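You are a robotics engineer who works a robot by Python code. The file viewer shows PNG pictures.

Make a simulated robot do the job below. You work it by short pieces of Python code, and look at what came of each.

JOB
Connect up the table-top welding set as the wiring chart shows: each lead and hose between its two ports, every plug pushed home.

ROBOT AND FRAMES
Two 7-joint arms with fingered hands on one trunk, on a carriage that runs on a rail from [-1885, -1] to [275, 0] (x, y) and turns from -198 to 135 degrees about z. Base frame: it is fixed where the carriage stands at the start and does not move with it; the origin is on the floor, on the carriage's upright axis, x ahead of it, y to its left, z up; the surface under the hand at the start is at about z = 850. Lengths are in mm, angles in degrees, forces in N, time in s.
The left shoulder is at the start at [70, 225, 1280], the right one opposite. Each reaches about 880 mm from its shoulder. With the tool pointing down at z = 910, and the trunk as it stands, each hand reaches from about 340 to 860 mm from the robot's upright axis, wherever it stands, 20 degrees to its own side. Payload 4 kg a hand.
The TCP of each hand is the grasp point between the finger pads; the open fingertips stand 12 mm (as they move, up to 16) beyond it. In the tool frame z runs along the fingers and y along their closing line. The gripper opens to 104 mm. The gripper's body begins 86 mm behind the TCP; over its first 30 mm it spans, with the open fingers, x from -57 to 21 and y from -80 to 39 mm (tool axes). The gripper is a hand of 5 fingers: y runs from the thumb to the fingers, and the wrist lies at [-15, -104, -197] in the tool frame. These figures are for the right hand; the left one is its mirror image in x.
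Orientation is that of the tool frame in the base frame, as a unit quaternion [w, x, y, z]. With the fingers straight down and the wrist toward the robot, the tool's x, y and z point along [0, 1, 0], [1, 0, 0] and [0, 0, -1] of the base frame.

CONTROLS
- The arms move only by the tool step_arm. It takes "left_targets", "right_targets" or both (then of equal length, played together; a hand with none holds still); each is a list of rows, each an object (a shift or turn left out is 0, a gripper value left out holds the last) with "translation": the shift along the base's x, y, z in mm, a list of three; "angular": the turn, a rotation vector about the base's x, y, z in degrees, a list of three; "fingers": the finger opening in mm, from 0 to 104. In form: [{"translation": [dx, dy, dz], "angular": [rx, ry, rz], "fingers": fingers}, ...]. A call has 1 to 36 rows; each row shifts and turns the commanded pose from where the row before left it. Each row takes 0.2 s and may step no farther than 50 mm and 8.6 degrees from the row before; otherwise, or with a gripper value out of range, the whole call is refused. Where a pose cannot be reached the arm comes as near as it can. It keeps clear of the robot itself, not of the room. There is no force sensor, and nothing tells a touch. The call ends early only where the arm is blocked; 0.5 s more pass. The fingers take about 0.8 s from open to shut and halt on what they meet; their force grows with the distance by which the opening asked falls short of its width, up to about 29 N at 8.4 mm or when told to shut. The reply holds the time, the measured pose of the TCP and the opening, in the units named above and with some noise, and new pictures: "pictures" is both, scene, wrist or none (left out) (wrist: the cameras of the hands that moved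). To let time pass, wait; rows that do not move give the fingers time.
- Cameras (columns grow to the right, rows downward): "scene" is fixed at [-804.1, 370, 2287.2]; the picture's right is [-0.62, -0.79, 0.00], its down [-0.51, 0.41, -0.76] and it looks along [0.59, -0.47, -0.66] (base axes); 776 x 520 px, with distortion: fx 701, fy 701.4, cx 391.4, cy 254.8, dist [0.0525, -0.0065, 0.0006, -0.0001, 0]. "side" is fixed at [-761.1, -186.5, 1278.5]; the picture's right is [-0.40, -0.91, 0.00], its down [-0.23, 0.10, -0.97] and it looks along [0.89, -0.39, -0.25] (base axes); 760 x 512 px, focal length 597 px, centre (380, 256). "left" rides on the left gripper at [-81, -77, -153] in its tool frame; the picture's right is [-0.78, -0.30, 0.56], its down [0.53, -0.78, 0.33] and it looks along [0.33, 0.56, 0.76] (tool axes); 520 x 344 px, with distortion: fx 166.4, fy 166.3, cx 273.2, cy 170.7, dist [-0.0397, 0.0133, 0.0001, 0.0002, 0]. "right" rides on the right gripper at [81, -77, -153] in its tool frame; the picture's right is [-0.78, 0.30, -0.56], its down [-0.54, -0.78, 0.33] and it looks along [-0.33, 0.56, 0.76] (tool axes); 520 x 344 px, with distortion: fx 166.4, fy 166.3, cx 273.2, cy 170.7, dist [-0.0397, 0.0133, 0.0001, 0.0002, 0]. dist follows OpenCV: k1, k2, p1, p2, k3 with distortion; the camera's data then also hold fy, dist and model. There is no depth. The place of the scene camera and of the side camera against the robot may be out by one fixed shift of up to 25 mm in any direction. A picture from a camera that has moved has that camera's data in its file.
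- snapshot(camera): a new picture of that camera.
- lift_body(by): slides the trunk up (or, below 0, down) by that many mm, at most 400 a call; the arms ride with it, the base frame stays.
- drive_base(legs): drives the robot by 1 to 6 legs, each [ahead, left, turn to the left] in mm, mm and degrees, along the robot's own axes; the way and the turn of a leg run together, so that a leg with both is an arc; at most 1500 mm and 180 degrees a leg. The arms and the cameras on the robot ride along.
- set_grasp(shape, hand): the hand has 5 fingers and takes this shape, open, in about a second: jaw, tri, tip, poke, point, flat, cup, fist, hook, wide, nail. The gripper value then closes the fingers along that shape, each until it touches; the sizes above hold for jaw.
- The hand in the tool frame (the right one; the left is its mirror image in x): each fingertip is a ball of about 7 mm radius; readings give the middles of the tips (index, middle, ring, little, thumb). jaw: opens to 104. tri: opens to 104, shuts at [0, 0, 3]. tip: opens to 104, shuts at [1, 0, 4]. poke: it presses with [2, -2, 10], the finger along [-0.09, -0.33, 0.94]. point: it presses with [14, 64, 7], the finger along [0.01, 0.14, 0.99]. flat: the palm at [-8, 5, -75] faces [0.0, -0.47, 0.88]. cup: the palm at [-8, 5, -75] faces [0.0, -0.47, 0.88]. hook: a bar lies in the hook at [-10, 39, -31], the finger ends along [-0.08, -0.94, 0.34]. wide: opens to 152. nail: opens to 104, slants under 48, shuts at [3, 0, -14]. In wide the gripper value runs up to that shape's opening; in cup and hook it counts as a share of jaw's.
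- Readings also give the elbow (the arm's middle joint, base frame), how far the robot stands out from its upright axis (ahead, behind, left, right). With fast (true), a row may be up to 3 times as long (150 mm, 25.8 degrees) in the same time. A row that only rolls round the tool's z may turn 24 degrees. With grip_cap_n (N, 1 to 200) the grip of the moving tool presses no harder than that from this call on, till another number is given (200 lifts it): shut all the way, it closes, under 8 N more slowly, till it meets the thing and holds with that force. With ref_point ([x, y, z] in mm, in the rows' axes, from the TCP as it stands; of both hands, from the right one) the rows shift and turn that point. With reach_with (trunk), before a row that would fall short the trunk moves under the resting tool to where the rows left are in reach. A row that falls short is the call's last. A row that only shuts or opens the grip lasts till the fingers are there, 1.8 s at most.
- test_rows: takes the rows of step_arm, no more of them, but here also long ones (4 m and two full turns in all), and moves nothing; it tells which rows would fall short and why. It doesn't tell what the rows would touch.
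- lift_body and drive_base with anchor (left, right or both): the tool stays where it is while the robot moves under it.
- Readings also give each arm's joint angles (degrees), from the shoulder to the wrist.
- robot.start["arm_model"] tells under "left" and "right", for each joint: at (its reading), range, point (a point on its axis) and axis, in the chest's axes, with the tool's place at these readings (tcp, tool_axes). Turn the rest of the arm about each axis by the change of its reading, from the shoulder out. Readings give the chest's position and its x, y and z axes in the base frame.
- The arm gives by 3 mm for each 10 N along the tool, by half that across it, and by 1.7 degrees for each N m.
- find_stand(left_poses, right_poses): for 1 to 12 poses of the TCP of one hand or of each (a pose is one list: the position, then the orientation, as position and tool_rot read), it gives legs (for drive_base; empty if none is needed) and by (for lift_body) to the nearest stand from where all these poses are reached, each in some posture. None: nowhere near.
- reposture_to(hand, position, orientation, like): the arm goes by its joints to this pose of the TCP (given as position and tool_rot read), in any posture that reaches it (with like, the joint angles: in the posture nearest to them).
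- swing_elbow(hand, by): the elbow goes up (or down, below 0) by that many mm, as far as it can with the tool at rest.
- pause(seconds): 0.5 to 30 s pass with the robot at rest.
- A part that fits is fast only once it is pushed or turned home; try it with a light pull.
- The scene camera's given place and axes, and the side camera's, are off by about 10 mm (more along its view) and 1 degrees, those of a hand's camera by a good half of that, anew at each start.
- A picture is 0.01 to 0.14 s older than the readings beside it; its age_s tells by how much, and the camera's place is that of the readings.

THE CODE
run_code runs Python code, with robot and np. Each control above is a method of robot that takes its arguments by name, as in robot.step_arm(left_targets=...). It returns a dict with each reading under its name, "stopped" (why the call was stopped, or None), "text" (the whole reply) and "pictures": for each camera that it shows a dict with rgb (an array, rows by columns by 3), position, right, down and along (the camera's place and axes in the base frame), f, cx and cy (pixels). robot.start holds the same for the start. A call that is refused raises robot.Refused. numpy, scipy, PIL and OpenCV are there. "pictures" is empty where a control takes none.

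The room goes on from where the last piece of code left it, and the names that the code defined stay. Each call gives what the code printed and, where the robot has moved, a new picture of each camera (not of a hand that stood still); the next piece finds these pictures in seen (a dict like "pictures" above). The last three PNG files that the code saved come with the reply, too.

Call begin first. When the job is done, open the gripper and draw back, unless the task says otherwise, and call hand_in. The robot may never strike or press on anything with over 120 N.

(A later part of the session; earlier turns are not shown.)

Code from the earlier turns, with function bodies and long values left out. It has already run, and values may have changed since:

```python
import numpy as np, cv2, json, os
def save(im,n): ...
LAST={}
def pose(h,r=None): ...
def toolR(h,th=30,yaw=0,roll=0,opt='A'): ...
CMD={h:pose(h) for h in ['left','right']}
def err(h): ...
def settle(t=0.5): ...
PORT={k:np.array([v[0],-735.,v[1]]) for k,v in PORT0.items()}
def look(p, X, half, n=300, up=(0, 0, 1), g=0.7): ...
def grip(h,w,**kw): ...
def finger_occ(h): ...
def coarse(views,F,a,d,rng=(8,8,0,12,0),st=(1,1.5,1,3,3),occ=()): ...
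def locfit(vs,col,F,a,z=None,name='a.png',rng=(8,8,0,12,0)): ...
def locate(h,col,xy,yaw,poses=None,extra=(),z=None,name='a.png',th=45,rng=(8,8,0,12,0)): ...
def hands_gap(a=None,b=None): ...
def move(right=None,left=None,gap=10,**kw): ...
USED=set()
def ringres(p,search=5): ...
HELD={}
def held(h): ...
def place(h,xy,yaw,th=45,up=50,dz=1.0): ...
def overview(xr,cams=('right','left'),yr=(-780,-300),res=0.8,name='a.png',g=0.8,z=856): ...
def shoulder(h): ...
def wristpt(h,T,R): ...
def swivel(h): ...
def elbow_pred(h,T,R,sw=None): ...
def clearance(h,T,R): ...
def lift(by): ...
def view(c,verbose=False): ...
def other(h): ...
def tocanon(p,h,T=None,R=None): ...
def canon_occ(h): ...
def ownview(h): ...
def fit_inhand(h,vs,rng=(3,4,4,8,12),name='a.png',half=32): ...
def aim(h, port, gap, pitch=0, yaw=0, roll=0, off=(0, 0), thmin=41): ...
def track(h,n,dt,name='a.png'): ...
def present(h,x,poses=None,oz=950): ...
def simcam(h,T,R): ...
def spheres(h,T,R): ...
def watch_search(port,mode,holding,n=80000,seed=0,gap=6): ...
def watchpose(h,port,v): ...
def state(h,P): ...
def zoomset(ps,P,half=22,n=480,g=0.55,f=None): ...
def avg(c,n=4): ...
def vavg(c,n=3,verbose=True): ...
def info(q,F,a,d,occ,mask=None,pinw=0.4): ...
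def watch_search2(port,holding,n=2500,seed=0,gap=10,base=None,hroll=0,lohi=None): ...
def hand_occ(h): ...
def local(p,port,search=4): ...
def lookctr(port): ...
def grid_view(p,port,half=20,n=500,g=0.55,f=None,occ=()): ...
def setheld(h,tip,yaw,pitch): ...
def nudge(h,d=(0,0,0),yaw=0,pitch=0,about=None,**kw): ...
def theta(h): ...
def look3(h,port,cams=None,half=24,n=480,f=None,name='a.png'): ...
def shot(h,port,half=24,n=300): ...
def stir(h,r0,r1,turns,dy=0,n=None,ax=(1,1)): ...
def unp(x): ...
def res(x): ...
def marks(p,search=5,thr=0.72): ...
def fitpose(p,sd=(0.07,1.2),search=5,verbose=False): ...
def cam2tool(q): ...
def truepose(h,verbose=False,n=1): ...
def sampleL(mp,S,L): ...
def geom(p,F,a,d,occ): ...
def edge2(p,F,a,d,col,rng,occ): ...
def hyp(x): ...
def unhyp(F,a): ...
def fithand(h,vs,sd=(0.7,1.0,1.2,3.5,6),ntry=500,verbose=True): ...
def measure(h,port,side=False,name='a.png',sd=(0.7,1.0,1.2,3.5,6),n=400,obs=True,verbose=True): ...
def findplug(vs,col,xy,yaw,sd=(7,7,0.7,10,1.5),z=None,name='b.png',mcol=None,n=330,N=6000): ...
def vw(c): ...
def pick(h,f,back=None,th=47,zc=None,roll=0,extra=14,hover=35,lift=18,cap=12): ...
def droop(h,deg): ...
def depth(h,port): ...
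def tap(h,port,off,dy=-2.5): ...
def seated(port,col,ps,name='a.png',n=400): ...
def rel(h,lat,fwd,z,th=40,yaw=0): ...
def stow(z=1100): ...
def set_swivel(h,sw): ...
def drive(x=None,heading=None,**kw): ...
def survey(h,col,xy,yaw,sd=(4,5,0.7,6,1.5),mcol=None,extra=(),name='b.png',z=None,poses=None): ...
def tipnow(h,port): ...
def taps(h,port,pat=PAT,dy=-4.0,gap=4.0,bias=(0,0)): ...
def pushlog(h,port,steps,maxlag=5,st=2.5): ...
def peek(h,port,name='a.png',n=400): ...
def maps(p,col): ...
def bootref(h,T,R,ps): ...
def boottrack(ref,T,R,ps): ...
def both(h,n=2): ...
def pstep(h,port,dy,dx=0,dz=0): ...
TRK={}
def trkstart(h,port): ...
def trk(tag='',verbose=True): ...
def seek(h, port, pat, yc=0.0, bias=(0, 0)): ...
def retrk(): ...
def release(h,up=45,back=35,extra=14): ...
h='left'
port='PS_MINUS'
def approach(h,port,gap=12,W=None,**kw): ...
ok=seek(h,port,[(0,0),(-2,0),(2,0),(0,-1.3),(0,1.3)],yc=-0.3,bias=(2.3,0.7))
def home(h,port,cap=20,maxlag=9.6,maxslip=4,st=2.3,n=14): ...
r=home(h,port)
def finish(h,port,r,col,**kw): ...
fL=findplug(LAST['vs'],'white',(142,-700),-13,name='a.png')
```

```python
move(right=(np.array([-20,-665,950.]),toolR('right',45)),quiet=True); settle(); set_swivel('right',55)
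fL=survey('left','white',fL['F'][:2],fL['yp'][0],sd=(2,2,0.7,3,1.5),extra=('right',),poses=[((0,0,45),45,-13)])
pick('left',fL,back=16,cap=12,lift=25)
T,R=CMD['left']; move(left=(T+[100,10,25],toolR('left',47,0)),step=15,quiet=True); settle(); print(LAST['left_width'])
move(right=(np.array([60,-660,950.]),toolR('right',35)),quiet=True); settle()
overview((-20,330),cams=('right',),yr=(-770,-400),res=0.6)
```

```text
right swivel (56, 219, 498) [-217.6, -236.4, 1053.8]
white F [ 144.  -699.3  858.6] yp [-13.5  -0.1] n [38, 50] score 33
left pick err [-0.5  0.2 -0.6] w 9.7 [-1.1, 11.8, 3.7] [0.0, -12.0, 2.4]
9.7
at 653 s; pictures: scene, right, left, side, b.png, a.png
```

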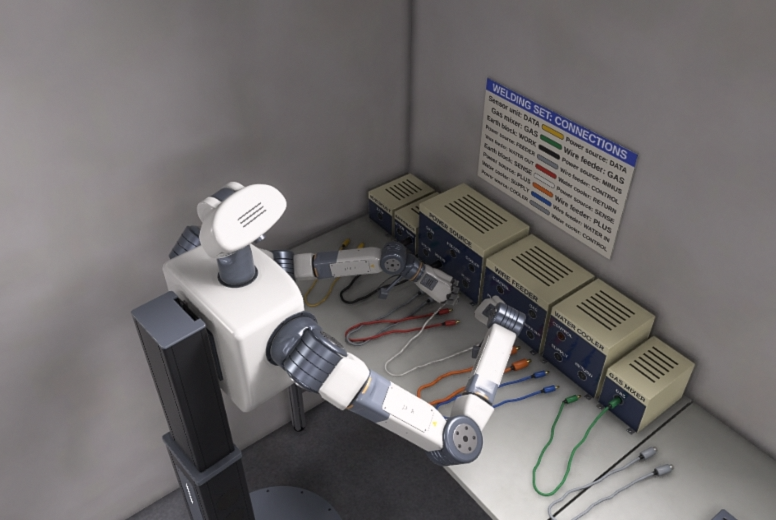

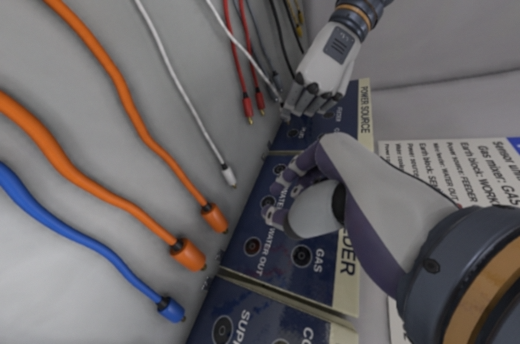

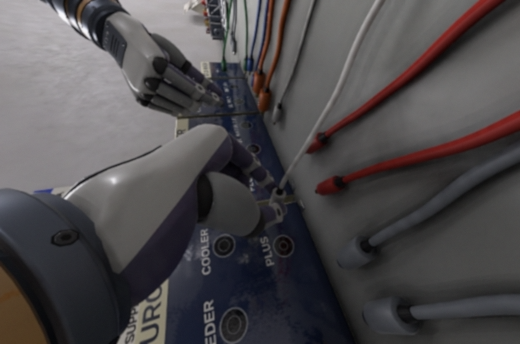

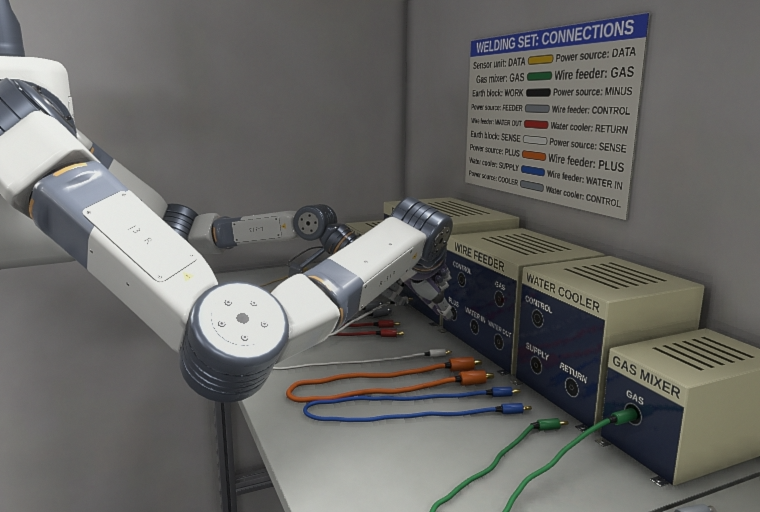

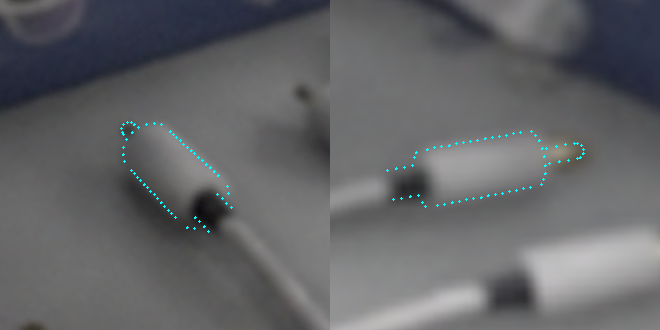

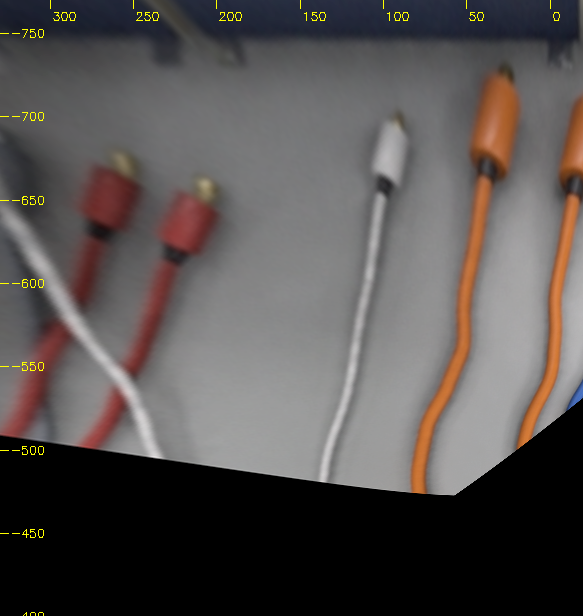

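```python
fR=survey('right','white',(91,-688),-13,sd=(3,3,0.7,4,1.5),extra=('left',))
pick('right',fR,back=16,cap=12,lift=25)
T,R=CMD['right']; move(right=(np.array([110,CMD['left'][0][1],CMD['left'][0][2]]),toolR('right',47,0)),step=15,quiet=True); settle(); print(LAST['right_width'],LAST['left_width'])
save(np.hstack([look(ownview(c),(0,-8,-2),28,400,g=0.55)[0] for c in ('left','right')]),'a.png')
print(CMD['left'][0],CMD['right'][0],LAST['trunk travel left (down, up)'])
```

```text
white F [  91.  -687.3  858.7] yp [-13.1  -0.8] n [48, 44, 27] score 52
right pick err [ 1.1 -0.5  0.2] w 6.9 [2.4, 10.0, 5.4] [0.5, -14.2, 3.1]
6.7 10.1
[ 247.3 -670.9  910.4] [ 110.  -670.9  910.4] [-745.0, 195.0]
at 664 s; pictures: scene, right, side, b.png, a.png
```

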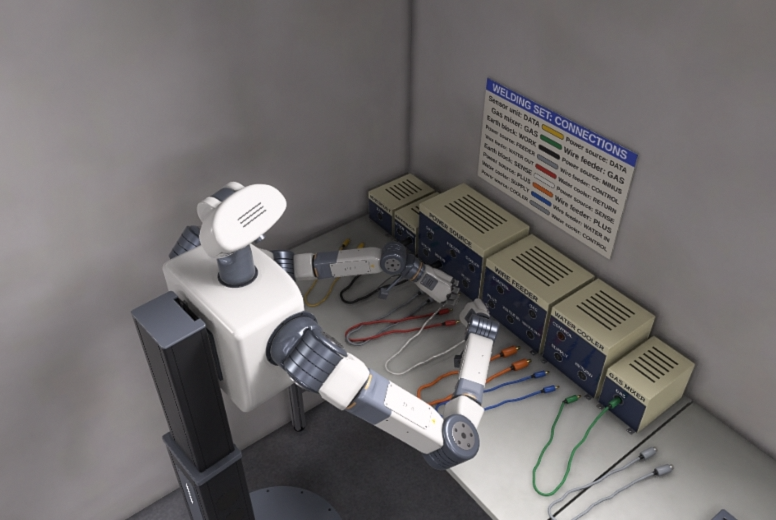

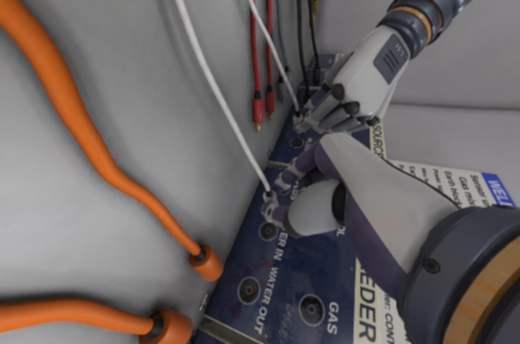

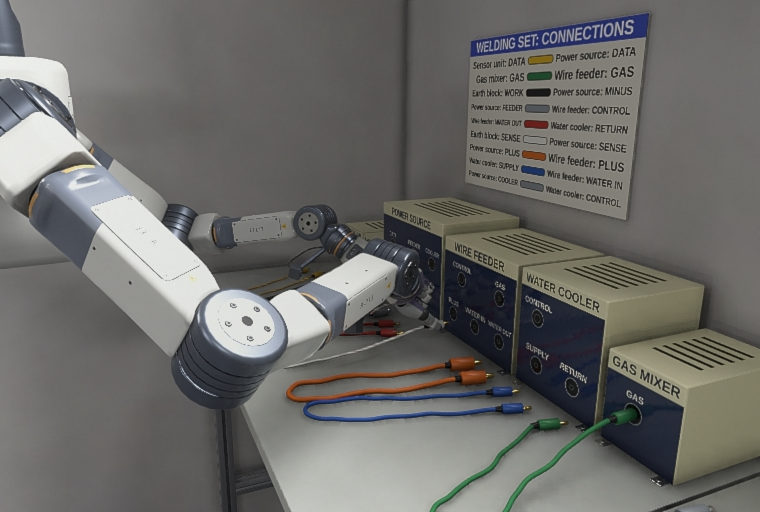

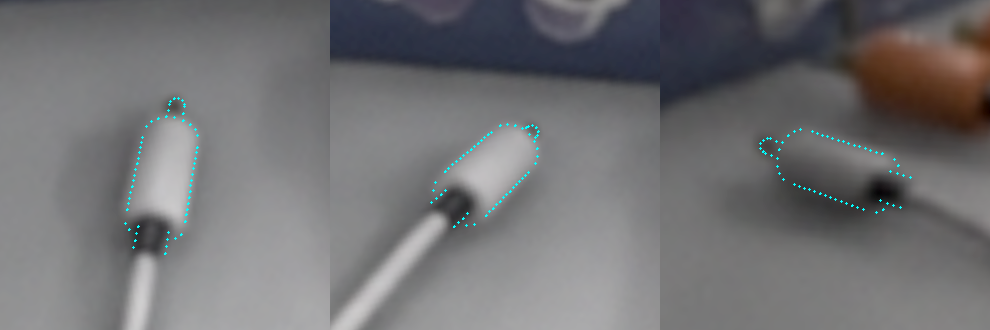

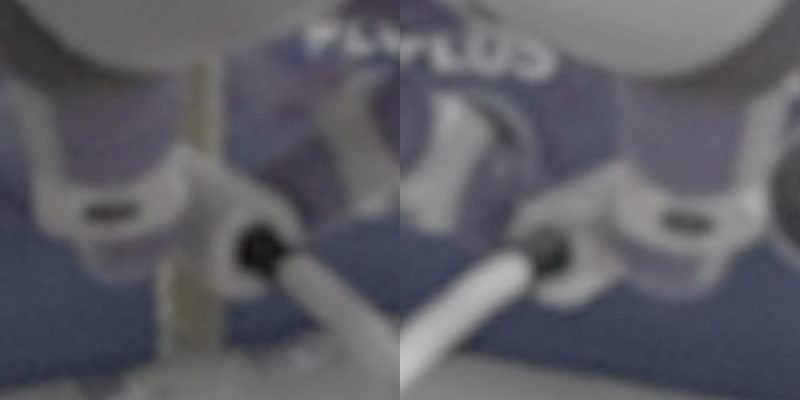

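```python
def pair(xc,y,z,th,dx=137):
    return dict(left=(np.array([xc+dx/2,y,z]),toolR('left',th)),right=(np.array([xc-dx/2,y,z]),toolR('right',th)))
def pairs(L,**kw):
    P_=[pair(*a) for a in L]; return move(left=[p['left'] for p in P_],right=[p['right'] for p in P_],quiet=True,**kw)
for a in [(178,-580,1190,60),(470,-560,1190,60),(470,-540,1130,58),(480,-580,1050,54),(500,-630,980,50),(526,-670,945,47)]:
    p=pair(*a); print(a,[clearance(c,*p[c])[0] for c in p],hands_gap(p['right'],p['left']))
pairs([(178,-650,1000,50),(178,-620,1100,55),(178,-590,1190,60)],step=22); settle()
print(LAST['left_width'],LAST['right_width'],swivel('left'),swivel('right'),err('left'),err('right'))
```

```text
(178, -580, 1190, 60) [(np.float64(152.6), 'elbow', 'wall'), (np.float64(210.4), 'elbow', 'table')] (np.float64(29.0), 'prox', 'prox')
(470, -560, 1190, 60) [(np.float64(-13.9), 'elbow', 'wall'), (np.float64(221.7), 'elbow', 'table')] (np.float64(29.0), 'prox', 'prox')
(470, -540, 1130, 58) [(np.float64(-4.4), 'elbow', 'wall'), (np.float64(188.4), 'elbow', 'table')] (np.float64(29.0), 'prox', 'prox')
(480, -580, 1050, 54) [(np.float64(14.9), 'elbow', 'wall'), (np.float64(163.8), 'elbow', 'table')] (np.float64(29.0), 'prox', 'prox')
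(500, -630, 980, 50) [(np.float64(31.4), 'elbow', 'wall'), (np.float64(116.8), 'lilk', 'box')] (np.float64(29.0), 'prox', 'prox')
(526, -670, 945, 47) [(np.float64(40.5), 'wrist', 'wall'), (np.float64(73.3), 'lilk', 'box')] (np.float64(29.0), 'prox', 'prox')
9.6 7.4 (44, 264, 396) (57, 280, 346) (array([ 0.6, -1.6, -1.3]), array([-0.1,  0.3,  0.1])) (array([-0.3, -1.6, -1.6]), array([0.3, 0. , 0. ]))
at 668 s; pictures: scene, right, left, side
```

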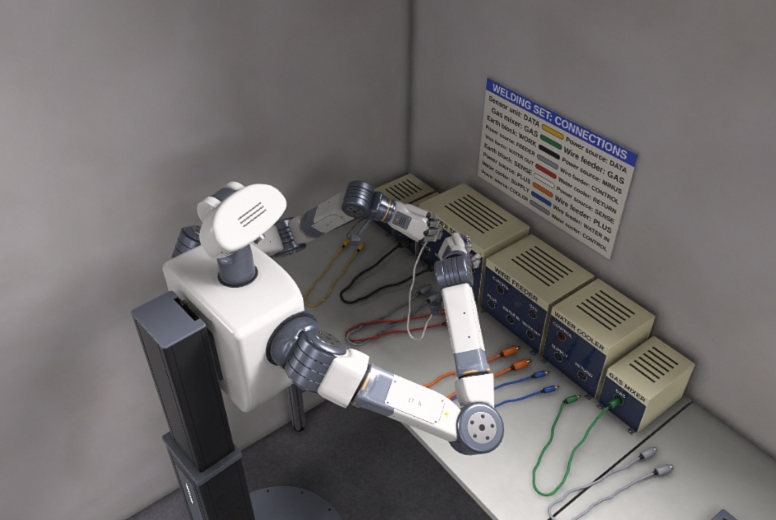

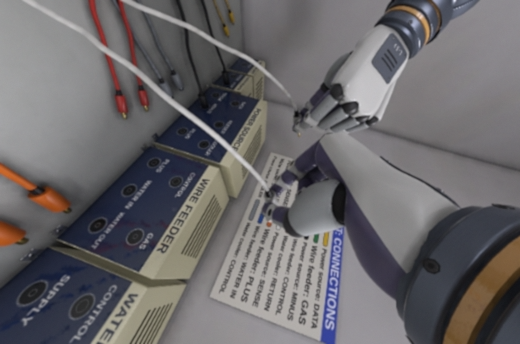

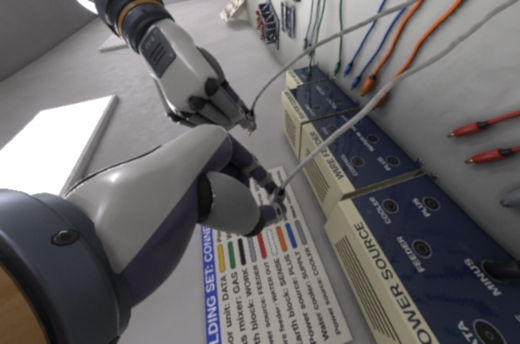

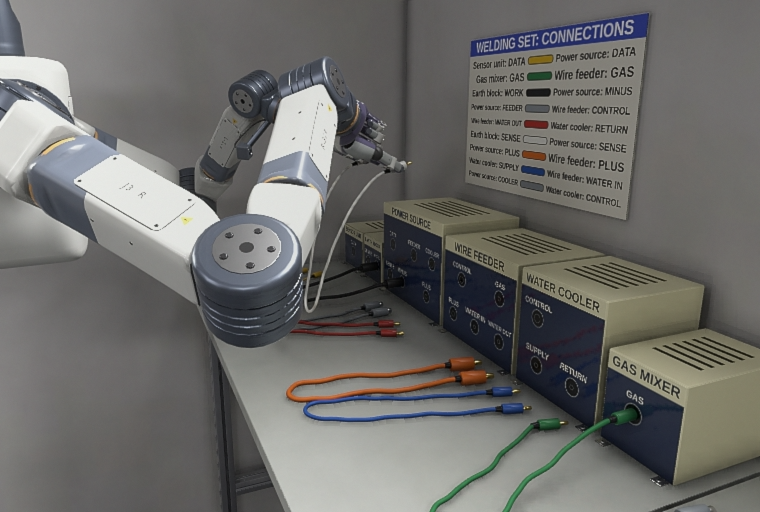

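```python
set_swivel('left',27)
for a in [(300,-600,1185,60),(400,-600,1175,60),(460,-600,1160,58)]:
    pairs([a],step=25); settle(); print(a,LAST['left_elbow'],swivel('left'),swivel('right'),LAST['left_width'],LAST['right_width'])
    if LAST['left_elbow'][0]>680: break
```

```text
left swivel (30, 264, 395) [520.8, -322.6, 1049.4]
(300, -600, 1185, 60) [613.7, -286.1, 1050.8] (33, 266, 388) (53, 274, 371) 9.6 7.8
(400, -600, 1175, 60) [669.9, -239.2, 1049.3] (34, 264, 402) (51, 258, 411) 11.4 7.4
(460, -600, 1160, 58) [693.0, -218.3, 1053.0] (34, 255, 423) (50, 243, 444) 10.3 8.0
at 679 s; pictures: scene, right, left, side
```

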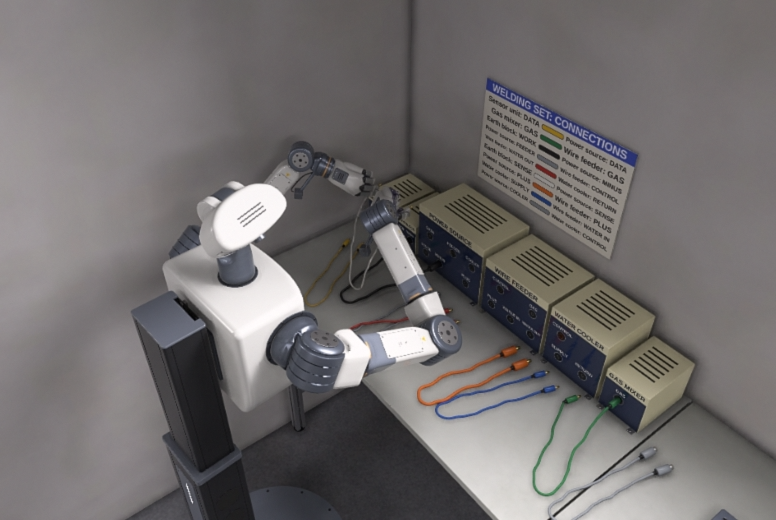

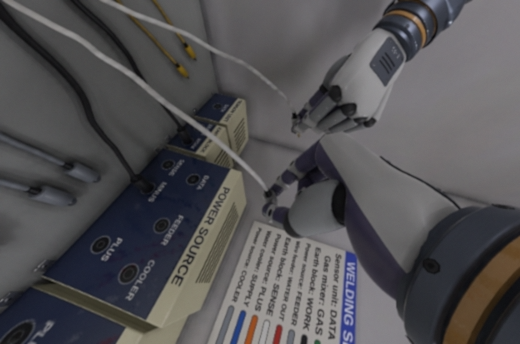

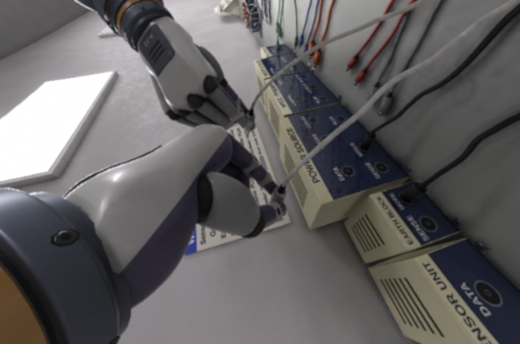

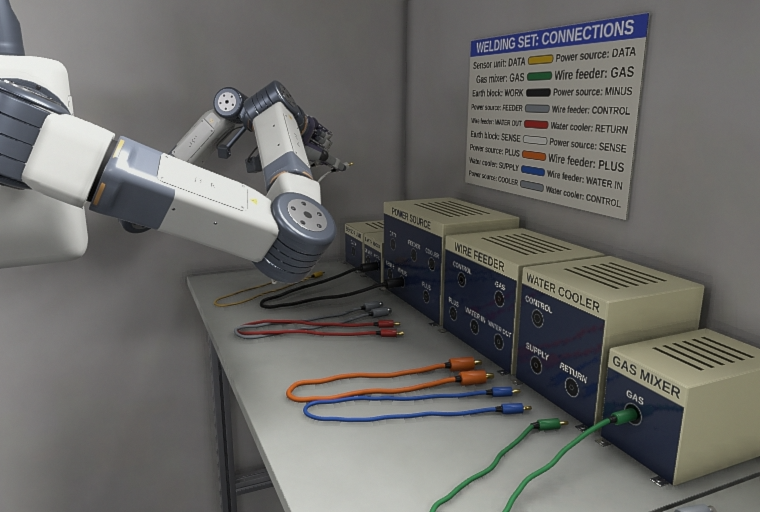

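```python
for a in [(460,-595,1110,56),(470,-612,1040,52),(495,-640,980,49),(526,-670,935,47)]:
    pairs([a],step=20); settle(); print(a,LAST['left_elbow'],swivel('left'),swivel('right'),LAST['left_width'],LAST['right_width'])
    if LAST['left_elbow'][0]>705: break
save(np.hstack([look(ownview(c),(0,-8,-2),28,400,g=0.55)[0] for c in ('left','right')]),'a.png')
```

```text
(460, -595, 1110, 56) [689.8, -193.0, 1038.2] (36, 252, 421) (49, 245, 443) 10.2 8.0
(470, -612, 1040, 52) [681.6, -187.2, 1023.5] (38, 237, 456) (48, 229, 478) 10.2 8.0
(495, -640, 980, 49) [670.8, -197.4, 1015.3] (36, 213, 507) (48, 198, 529) 10.2 8.0
(526, -670, 935, 47) [661.2, -221.9, 1027.1] (36, 173, 561) (53, 154, 585) 11.5 7.9
at 688 s; pictures: scene, right, left, side, a.png
```

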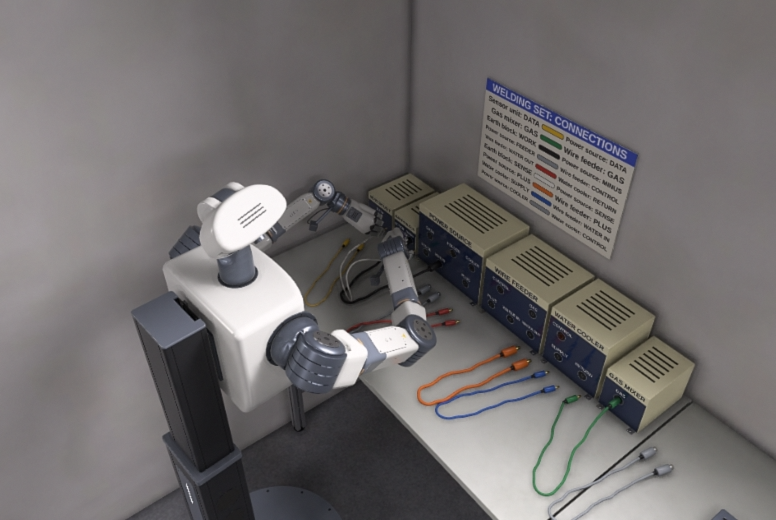

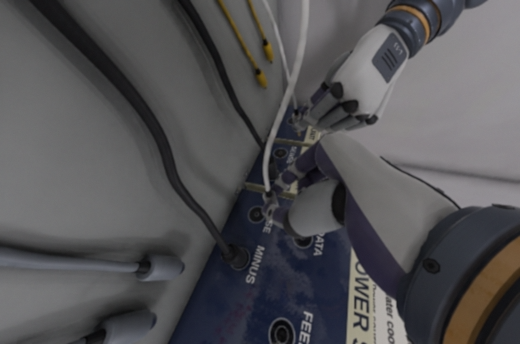

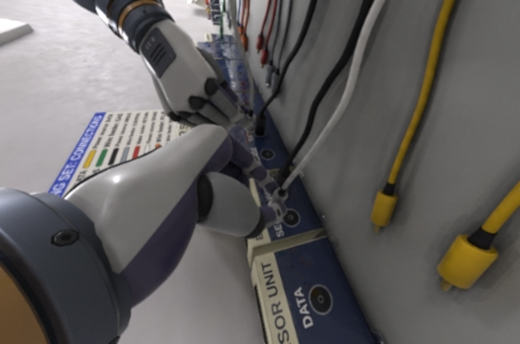

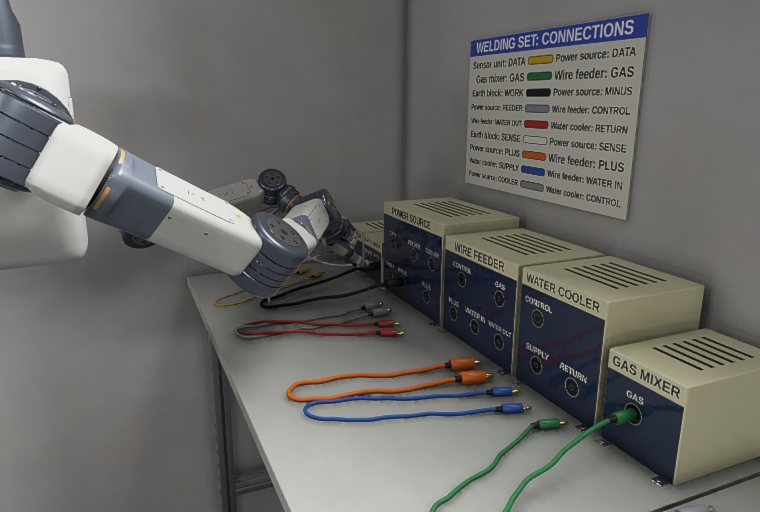

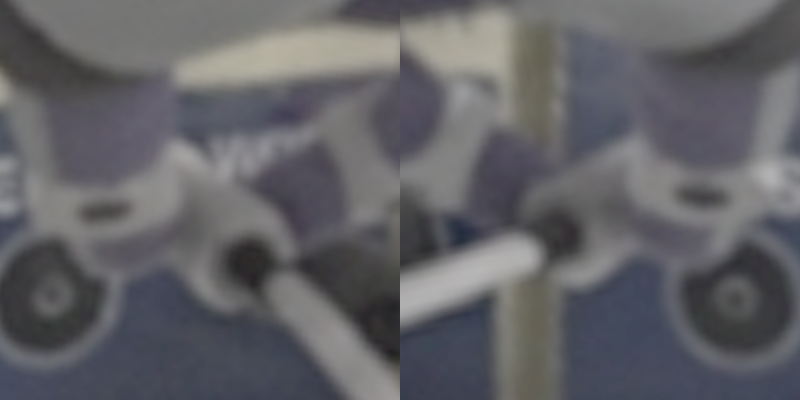

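```python
h='left'; port='EB_SENSE'
approach(h,port,14,W=[135,62,50,55,-9,10])
f=measure(h,port)
save(grid_view(vw('right'),port,50,600)[0],'b.png')
```

```text
left prior [ 0.2 -1.6 16.1  0.  -2.1] fit [-1.  -4.  15.7 -0.1  4.8] n [17, 23]
tip-port [-0.6 15.1 -0.1] yaw,pitch [-0.1  7. ] theta 47.1 marks [6, 6] w 10.6
at 692 s; pictures: scene, right, left, side, a.png, b.png
```

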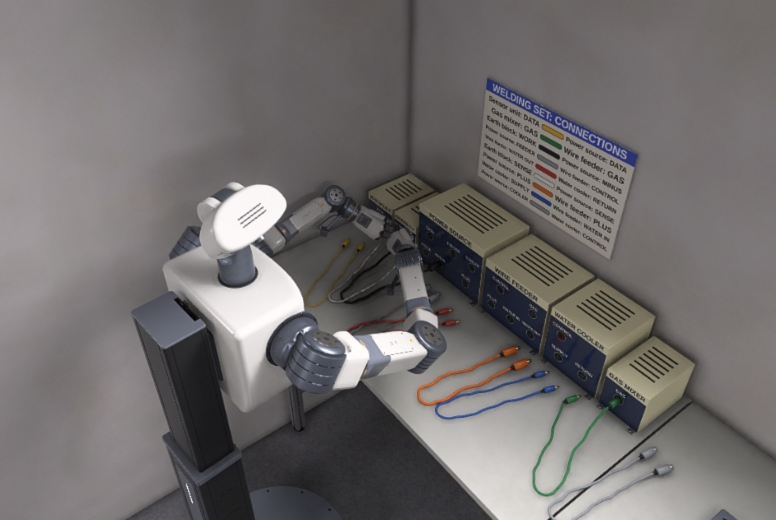

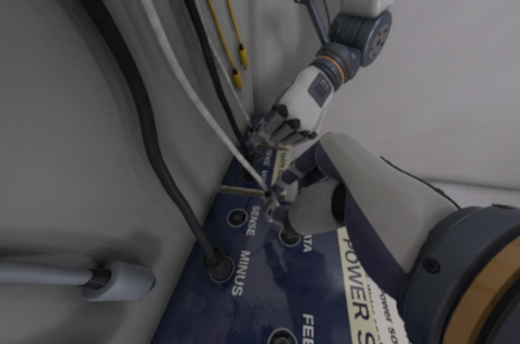

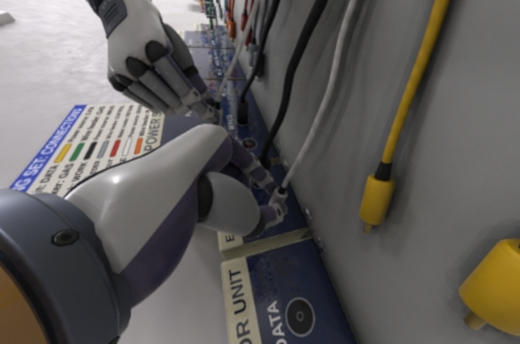

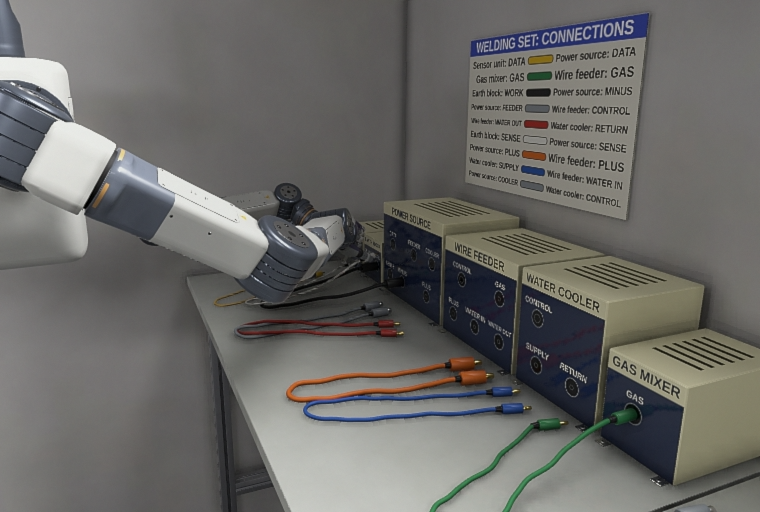

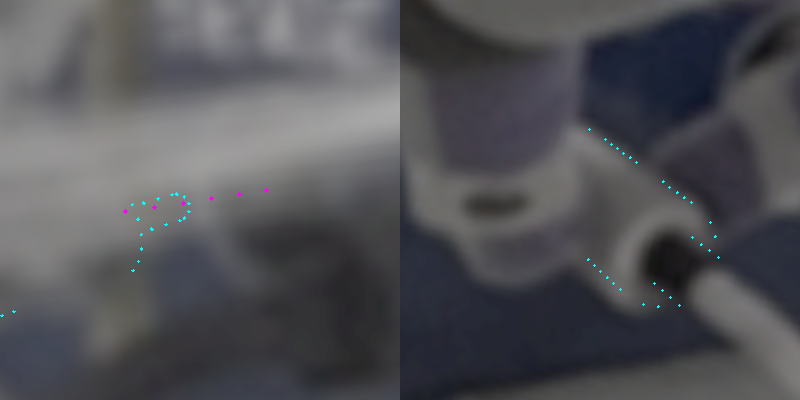

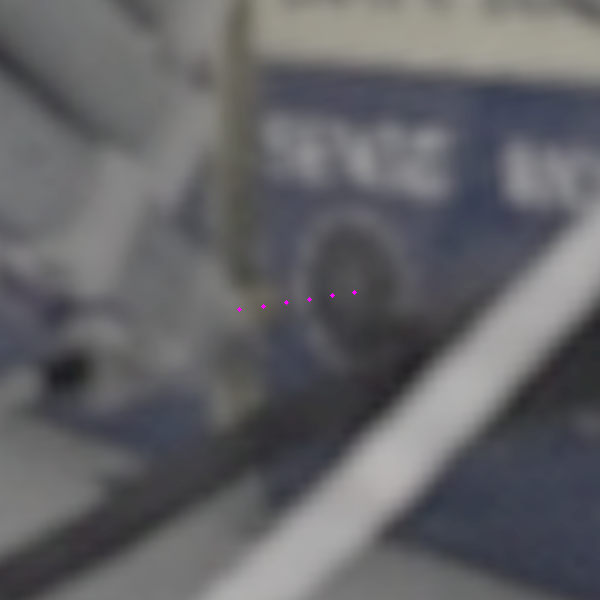

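```python
settle(1.5)
f=measure(h,port,sd=(0.9,1.5,1.2,3,8))
save(grid_view(fitpose(avg('right',4))[0],port,32,600,g=0.7)[0],'b.png')
```

```text
left prior [-0.2 -4.  15.7 -0.1  4.8] fit [-1.1 -3.7 15.4  0.4  6. ] n [25, 21]
tip-port [-0.4 15.4  0.8] yaw,pitch [0.4 8.2] theta 47.1 marks [6, 6] w 10.6
at 694 s; pictures: scene, side, a.png, b.png
```

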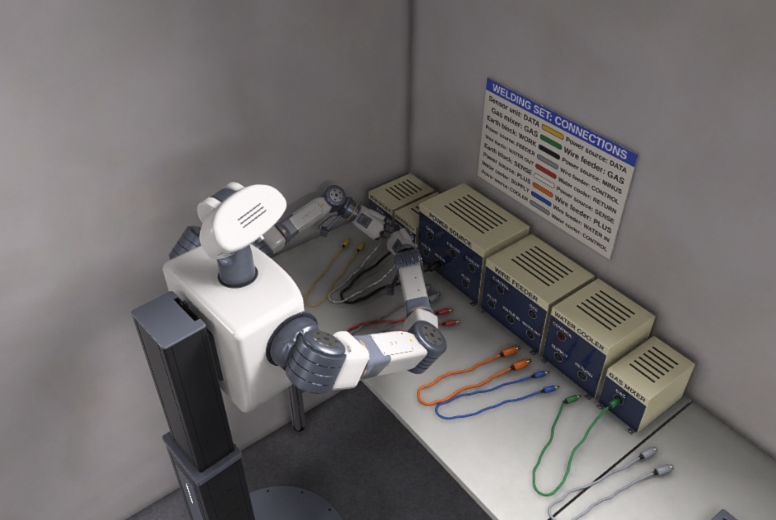

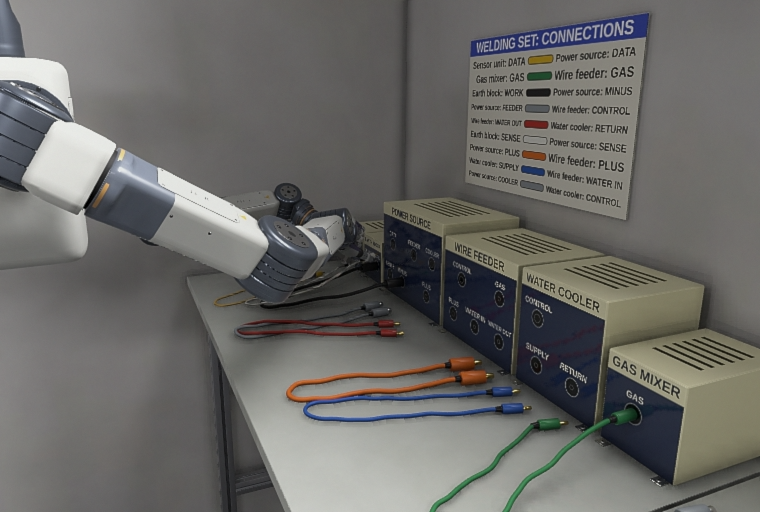

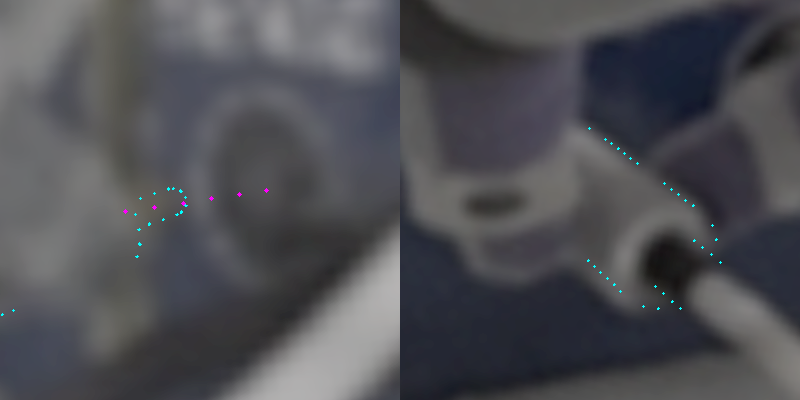

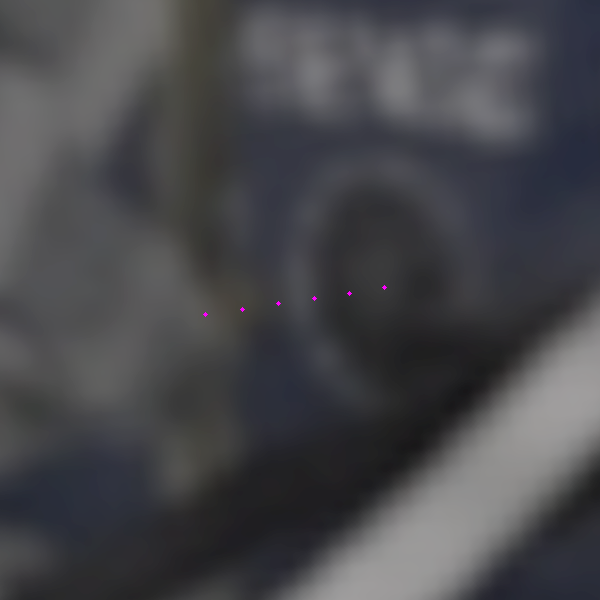

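```python
nudge(h,(0,-7,-0.6),pitch=-6,margin=-10); settle(1)
f=measure(h,port,sd=(0.9,1.2,1.2,3,4))
save(grid_view(fitpose(avg('right',6))[0],port,32,600,g=0.7)[0],'b.png')
```

```text
left prior [-0.2 -3.7 15.4  0.4  6. ] fit [-1.5 -4.  15.6 -2.   8.4] n [25, 19]
tip-port [-2.8  7.9  1.6] yaw,pitch [-2.1  4.9] theta 41.4 marks [6, 5] w 10.7
at 696 s; pictures: scene, left, side, a.png, b.png
```

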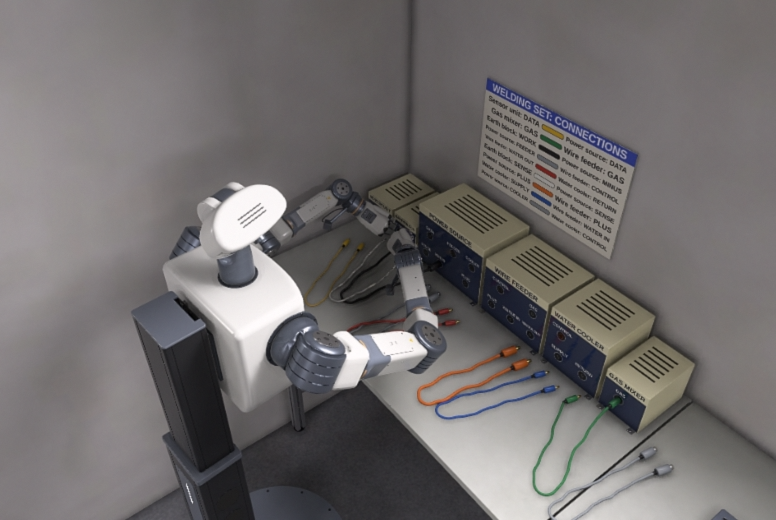

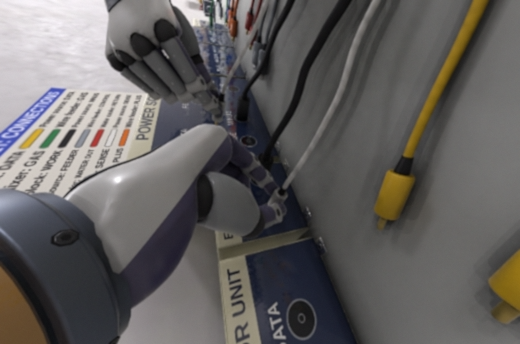

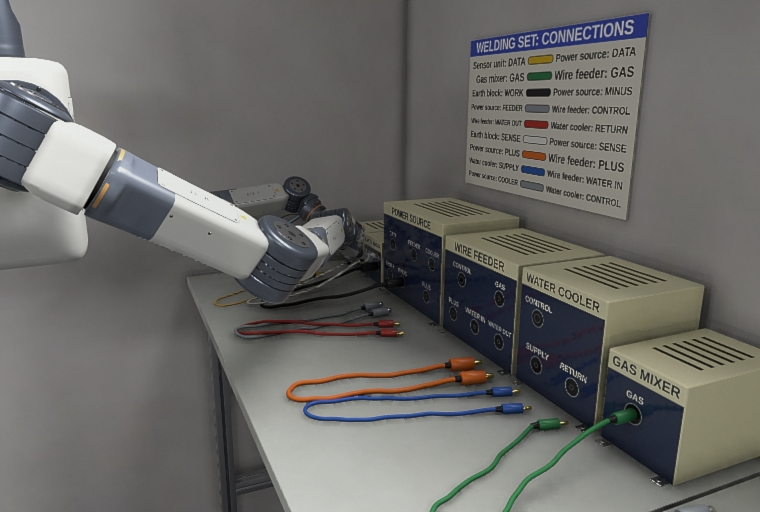

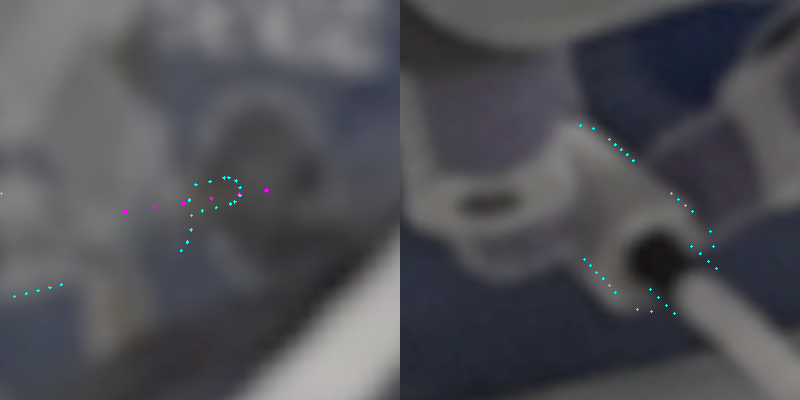

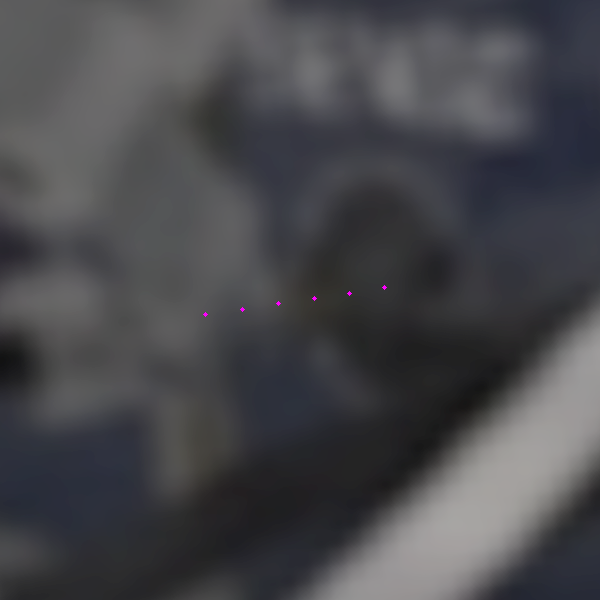

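```python
nudge(h,(2,-2,-1.2),margin=-10)
trkstart(h,port)
ok=seek(h,port,[(0,0),(1.8,0),(-1.8,0),(0,-1.4),(0,1.4)],yc=-0.3,bias=(-0.6,0.4)); print(ok)
save(grid_view(TRK['ps'][1],port,32,600,g=0.7)[0],'b.png')
```

```text
track from [-0.   6.3 -0.5] [366, 131]
(0, 0) hand [ 0.3 -1.5  0.9] plug y 1.0 lag [0.2 2.4 1.2] slip [-0.3  2.5 -1. ] [0.35, 0.34] w 11.0
(1.8, 0) hand [ 0.7 -7.1  0.4] plug y -7.3 lag [-0.2 -0.8  0.4] slip [-0.7 -0.2 -4.3] [1.77, 1.16] w 0.3
Traceback (most recent call last):
  File "code111", line 3, in <module>
    ok=seek(h,port,[(0,0),(1.8,0),(-1.8,0),(0,-1.4),(0,1.4)],yc=-0.3,bias=(-0.6,0.4)); print(ok)
  File "code90", line 27, in seek
    r=trk(str(off))
  File "code90", line 10, in trk
    if LAST[h+'_width']<4: raise RuntimeError('plug lost')
                           ^^^^^^^^^^^^^^^^^^^^^^^^^^^^^^^
RuntimeError: plug lost
at 705 s; pictures: scene, left, side
```

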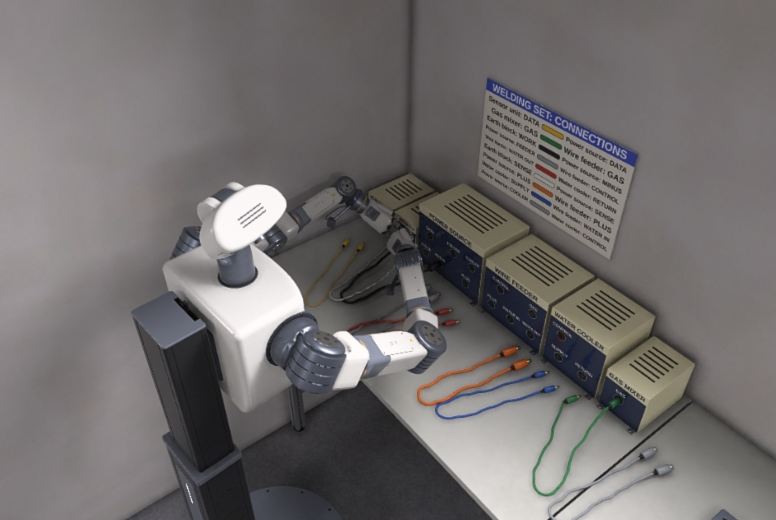

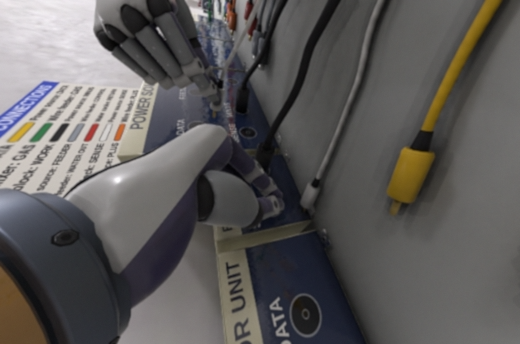

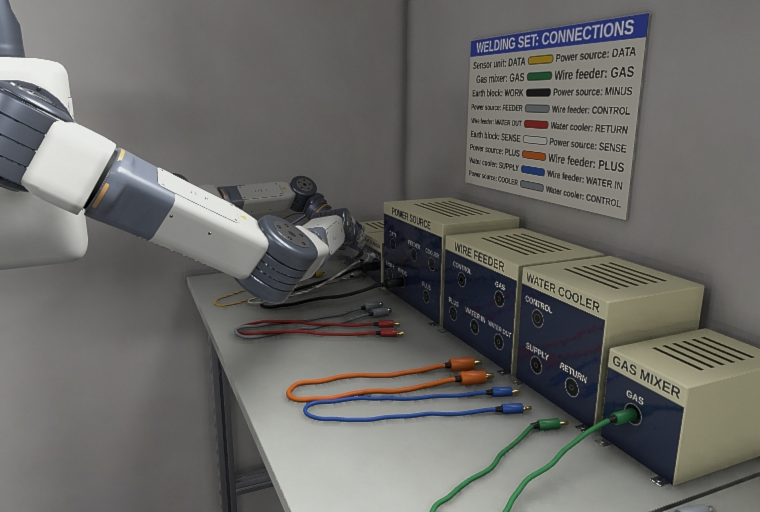

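```python
HELD.pop('left'); DROPS=['white L popped out at EB_SENSE, fell 38 mm']
T,R=CMD['left']; move(left=[(T+[0,15,5],R),(T+[10,35,50],toolR('left',48))],quiet=True,step=15,margin=-10); grip('left',14); settle()
h='right'; port='PS_SENSE'
Tw,Rw=watchpose(h,port,[128,45,50,55,-10,14]); print(Tw,clearance('left',Tw,Rw)[:3])
T,R=aim(h,port,14); print(T,clearance(h,T,R)[:2],hands_gap((T,R),(Tw,Rw)))
move(right=(T,R),quiet=True,step=15); move(left=(Tw,Rw),quiet=True,step=15); settle(2)
print(LAST['left_elbow'])
f=measure(h,port,sd=(0.9,1.5,1.2,3.5,8))
save(grid_view(fitpose(avg('left',6))[0],port,32,600,g=0.7)[0],'b.png')
```

```text
[ 588.5 -705.1  945.9] [(np.float64(-5.3), 'wrist', 'wall'), (np.float64(29.6), 'fore2', 'wall'), (np.float64(58.5), 'fore1', 'wall')]
[ 461.1 -704.8  897.9] [(np.float64(39.3), 'lilk', 'box'), (np.float64(43.1), 'ringk', 'box')] (np.float64(38.3), 'mcp3', 'idxk')
Traceback (most recent call last):
  File "code112", line 6, in <module>
    move(right=(T,R),quiet=True,step=15); move(left=(Tw,Rw),quiet=True,step=15); settle(2)
                                          ~~~~^^^^^^^^^^^^^^^^^^^^^^^^^^^^^^^^^
  File "code31", line 52, in move
    return _move2(right=right,left=left,**kw)
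  File "code24", line 32, in move
    if c[0]<min(margin,c0-0.01): raise RuntimeError(f'clearance {h} {c} at {T0+(T-T0)*a}')
                                 ^^^^^^^^^^^^^^^^^^^^^^^^^^^^^^^^^^^^^^^^^^^^^^^^^^^^^^^^^
RuntimeError: clearance left (np.float64(2.0), 'wrist', 'wall') at [ 592.9 -701.6  946.8]
at 710 s; pictures: scene, right, left, side
```

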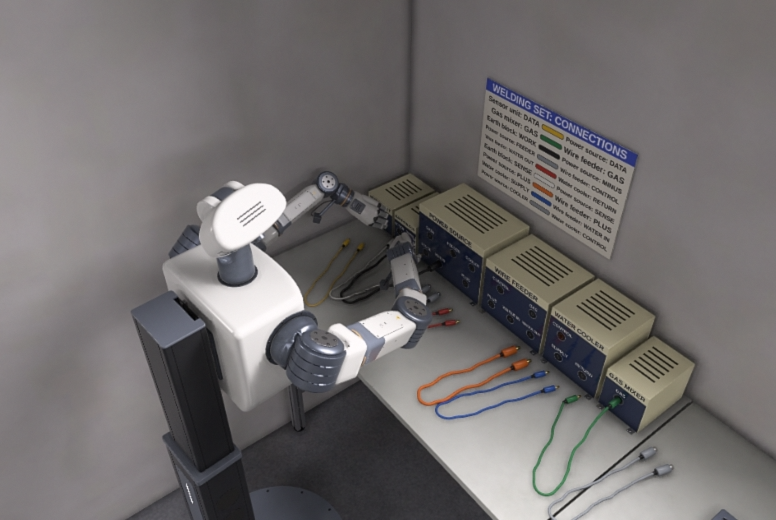

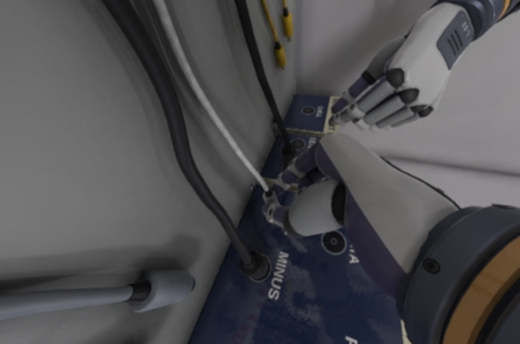

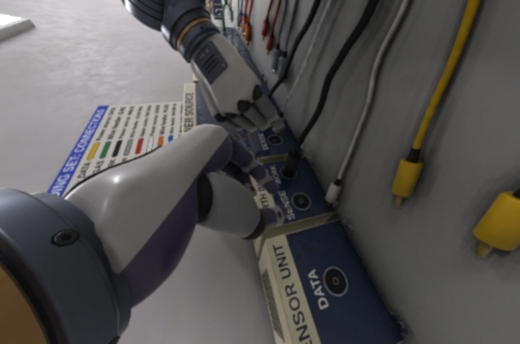

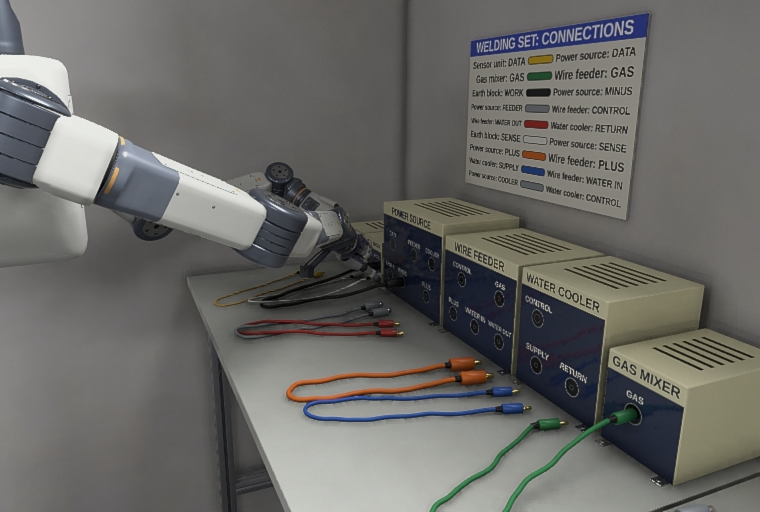

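```python
Tin,Rin=aim(h,port,-14)
for v in ([108,42,42,55,-10,14],[105,42,42,55,-6,10],[100,42,40,55,-8,10],[110,42,42,55,-4,6],[100,42,40,58,-6,8]):
    Tw,Rw=watchpose(h,port,v); c=Tw+Rw@np.array([-81,-77,-153.])
    print(v,clearance('left',Tw,Rw)[0],hands_gap((T,R),(Tw,Rw)),hands_gap((Tin,Rin),(Tw,Rw))[0],'cam-port',np.round(c-PORT[port]),np.linalg.norm(c-PORT[port]).round())
```

```text
[108, 42, 42, 55, -10, 14] (np.float64(14.7), 'wrist', 'wall') (np.float64(20.0), 'mcp3', 'idxk') 19.6 cam-port [217. 197.  44.] 296.0
[105, 42, 42, 55, -6, 10] (np.float64(34.0), 'wrist', 'wall') (np.float64(13.5), 'mcp3', 'idxk') 11.3 cam-port [202. 205.  50.] 292.0
[100, 42, 40, 55, -8, 10] (np.float64(34.2), 'wrist', 'wall') (np.float64(10.7), 'mcp2', 'idxk') 8.5 cam-port [203. 201.  48.] 289.0
[110, 42, 42, 55, -4, 6] (np.float64(41.6), 'wrist', 'wall') (np.float64(13.8), 'mcp2', 'prox') 12.9 cam-port [201. 208.  55.] 294.0
[100, 42, 40, 58, -6, 8] (np.float64(43.2), 'wrist', 'wall') (np.float64(6.4), 'mcp2', 'prox') 6.6 cam-port [196. 206.  42.] 287.0
at 710 s; pictures: none, as the robot has not moved
```

```python
Tw,Rw=watchpose(h,port,[108,42,44,55,-7,11])
move(left=(Tw,Rw),quiet=True,step=15); settle(2)
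print(LAST['left_elbow'])
f=measure(h,port,sd=(0.9,1.5,1.2,3.5,8))
save(grid_view(fitpose(avg('left',6))[0],port,32,600,g=0.7)[0],'b.png')
```

```text
[625.8, -263.1, 1036.5]
right prior [-0.6 -2.1 15.8  0.  -2.6] fit [ 0.3 -5.  15.9 -2.7  6.1] n [19, 17]
tip-port [ 0.4 12.   1.3] yaw,pitch [-2.5  8.7] theta 47.7 marks [4, 4] w 8.7
at 714 s; pictures: scene, left, side, a.png, b.png
```

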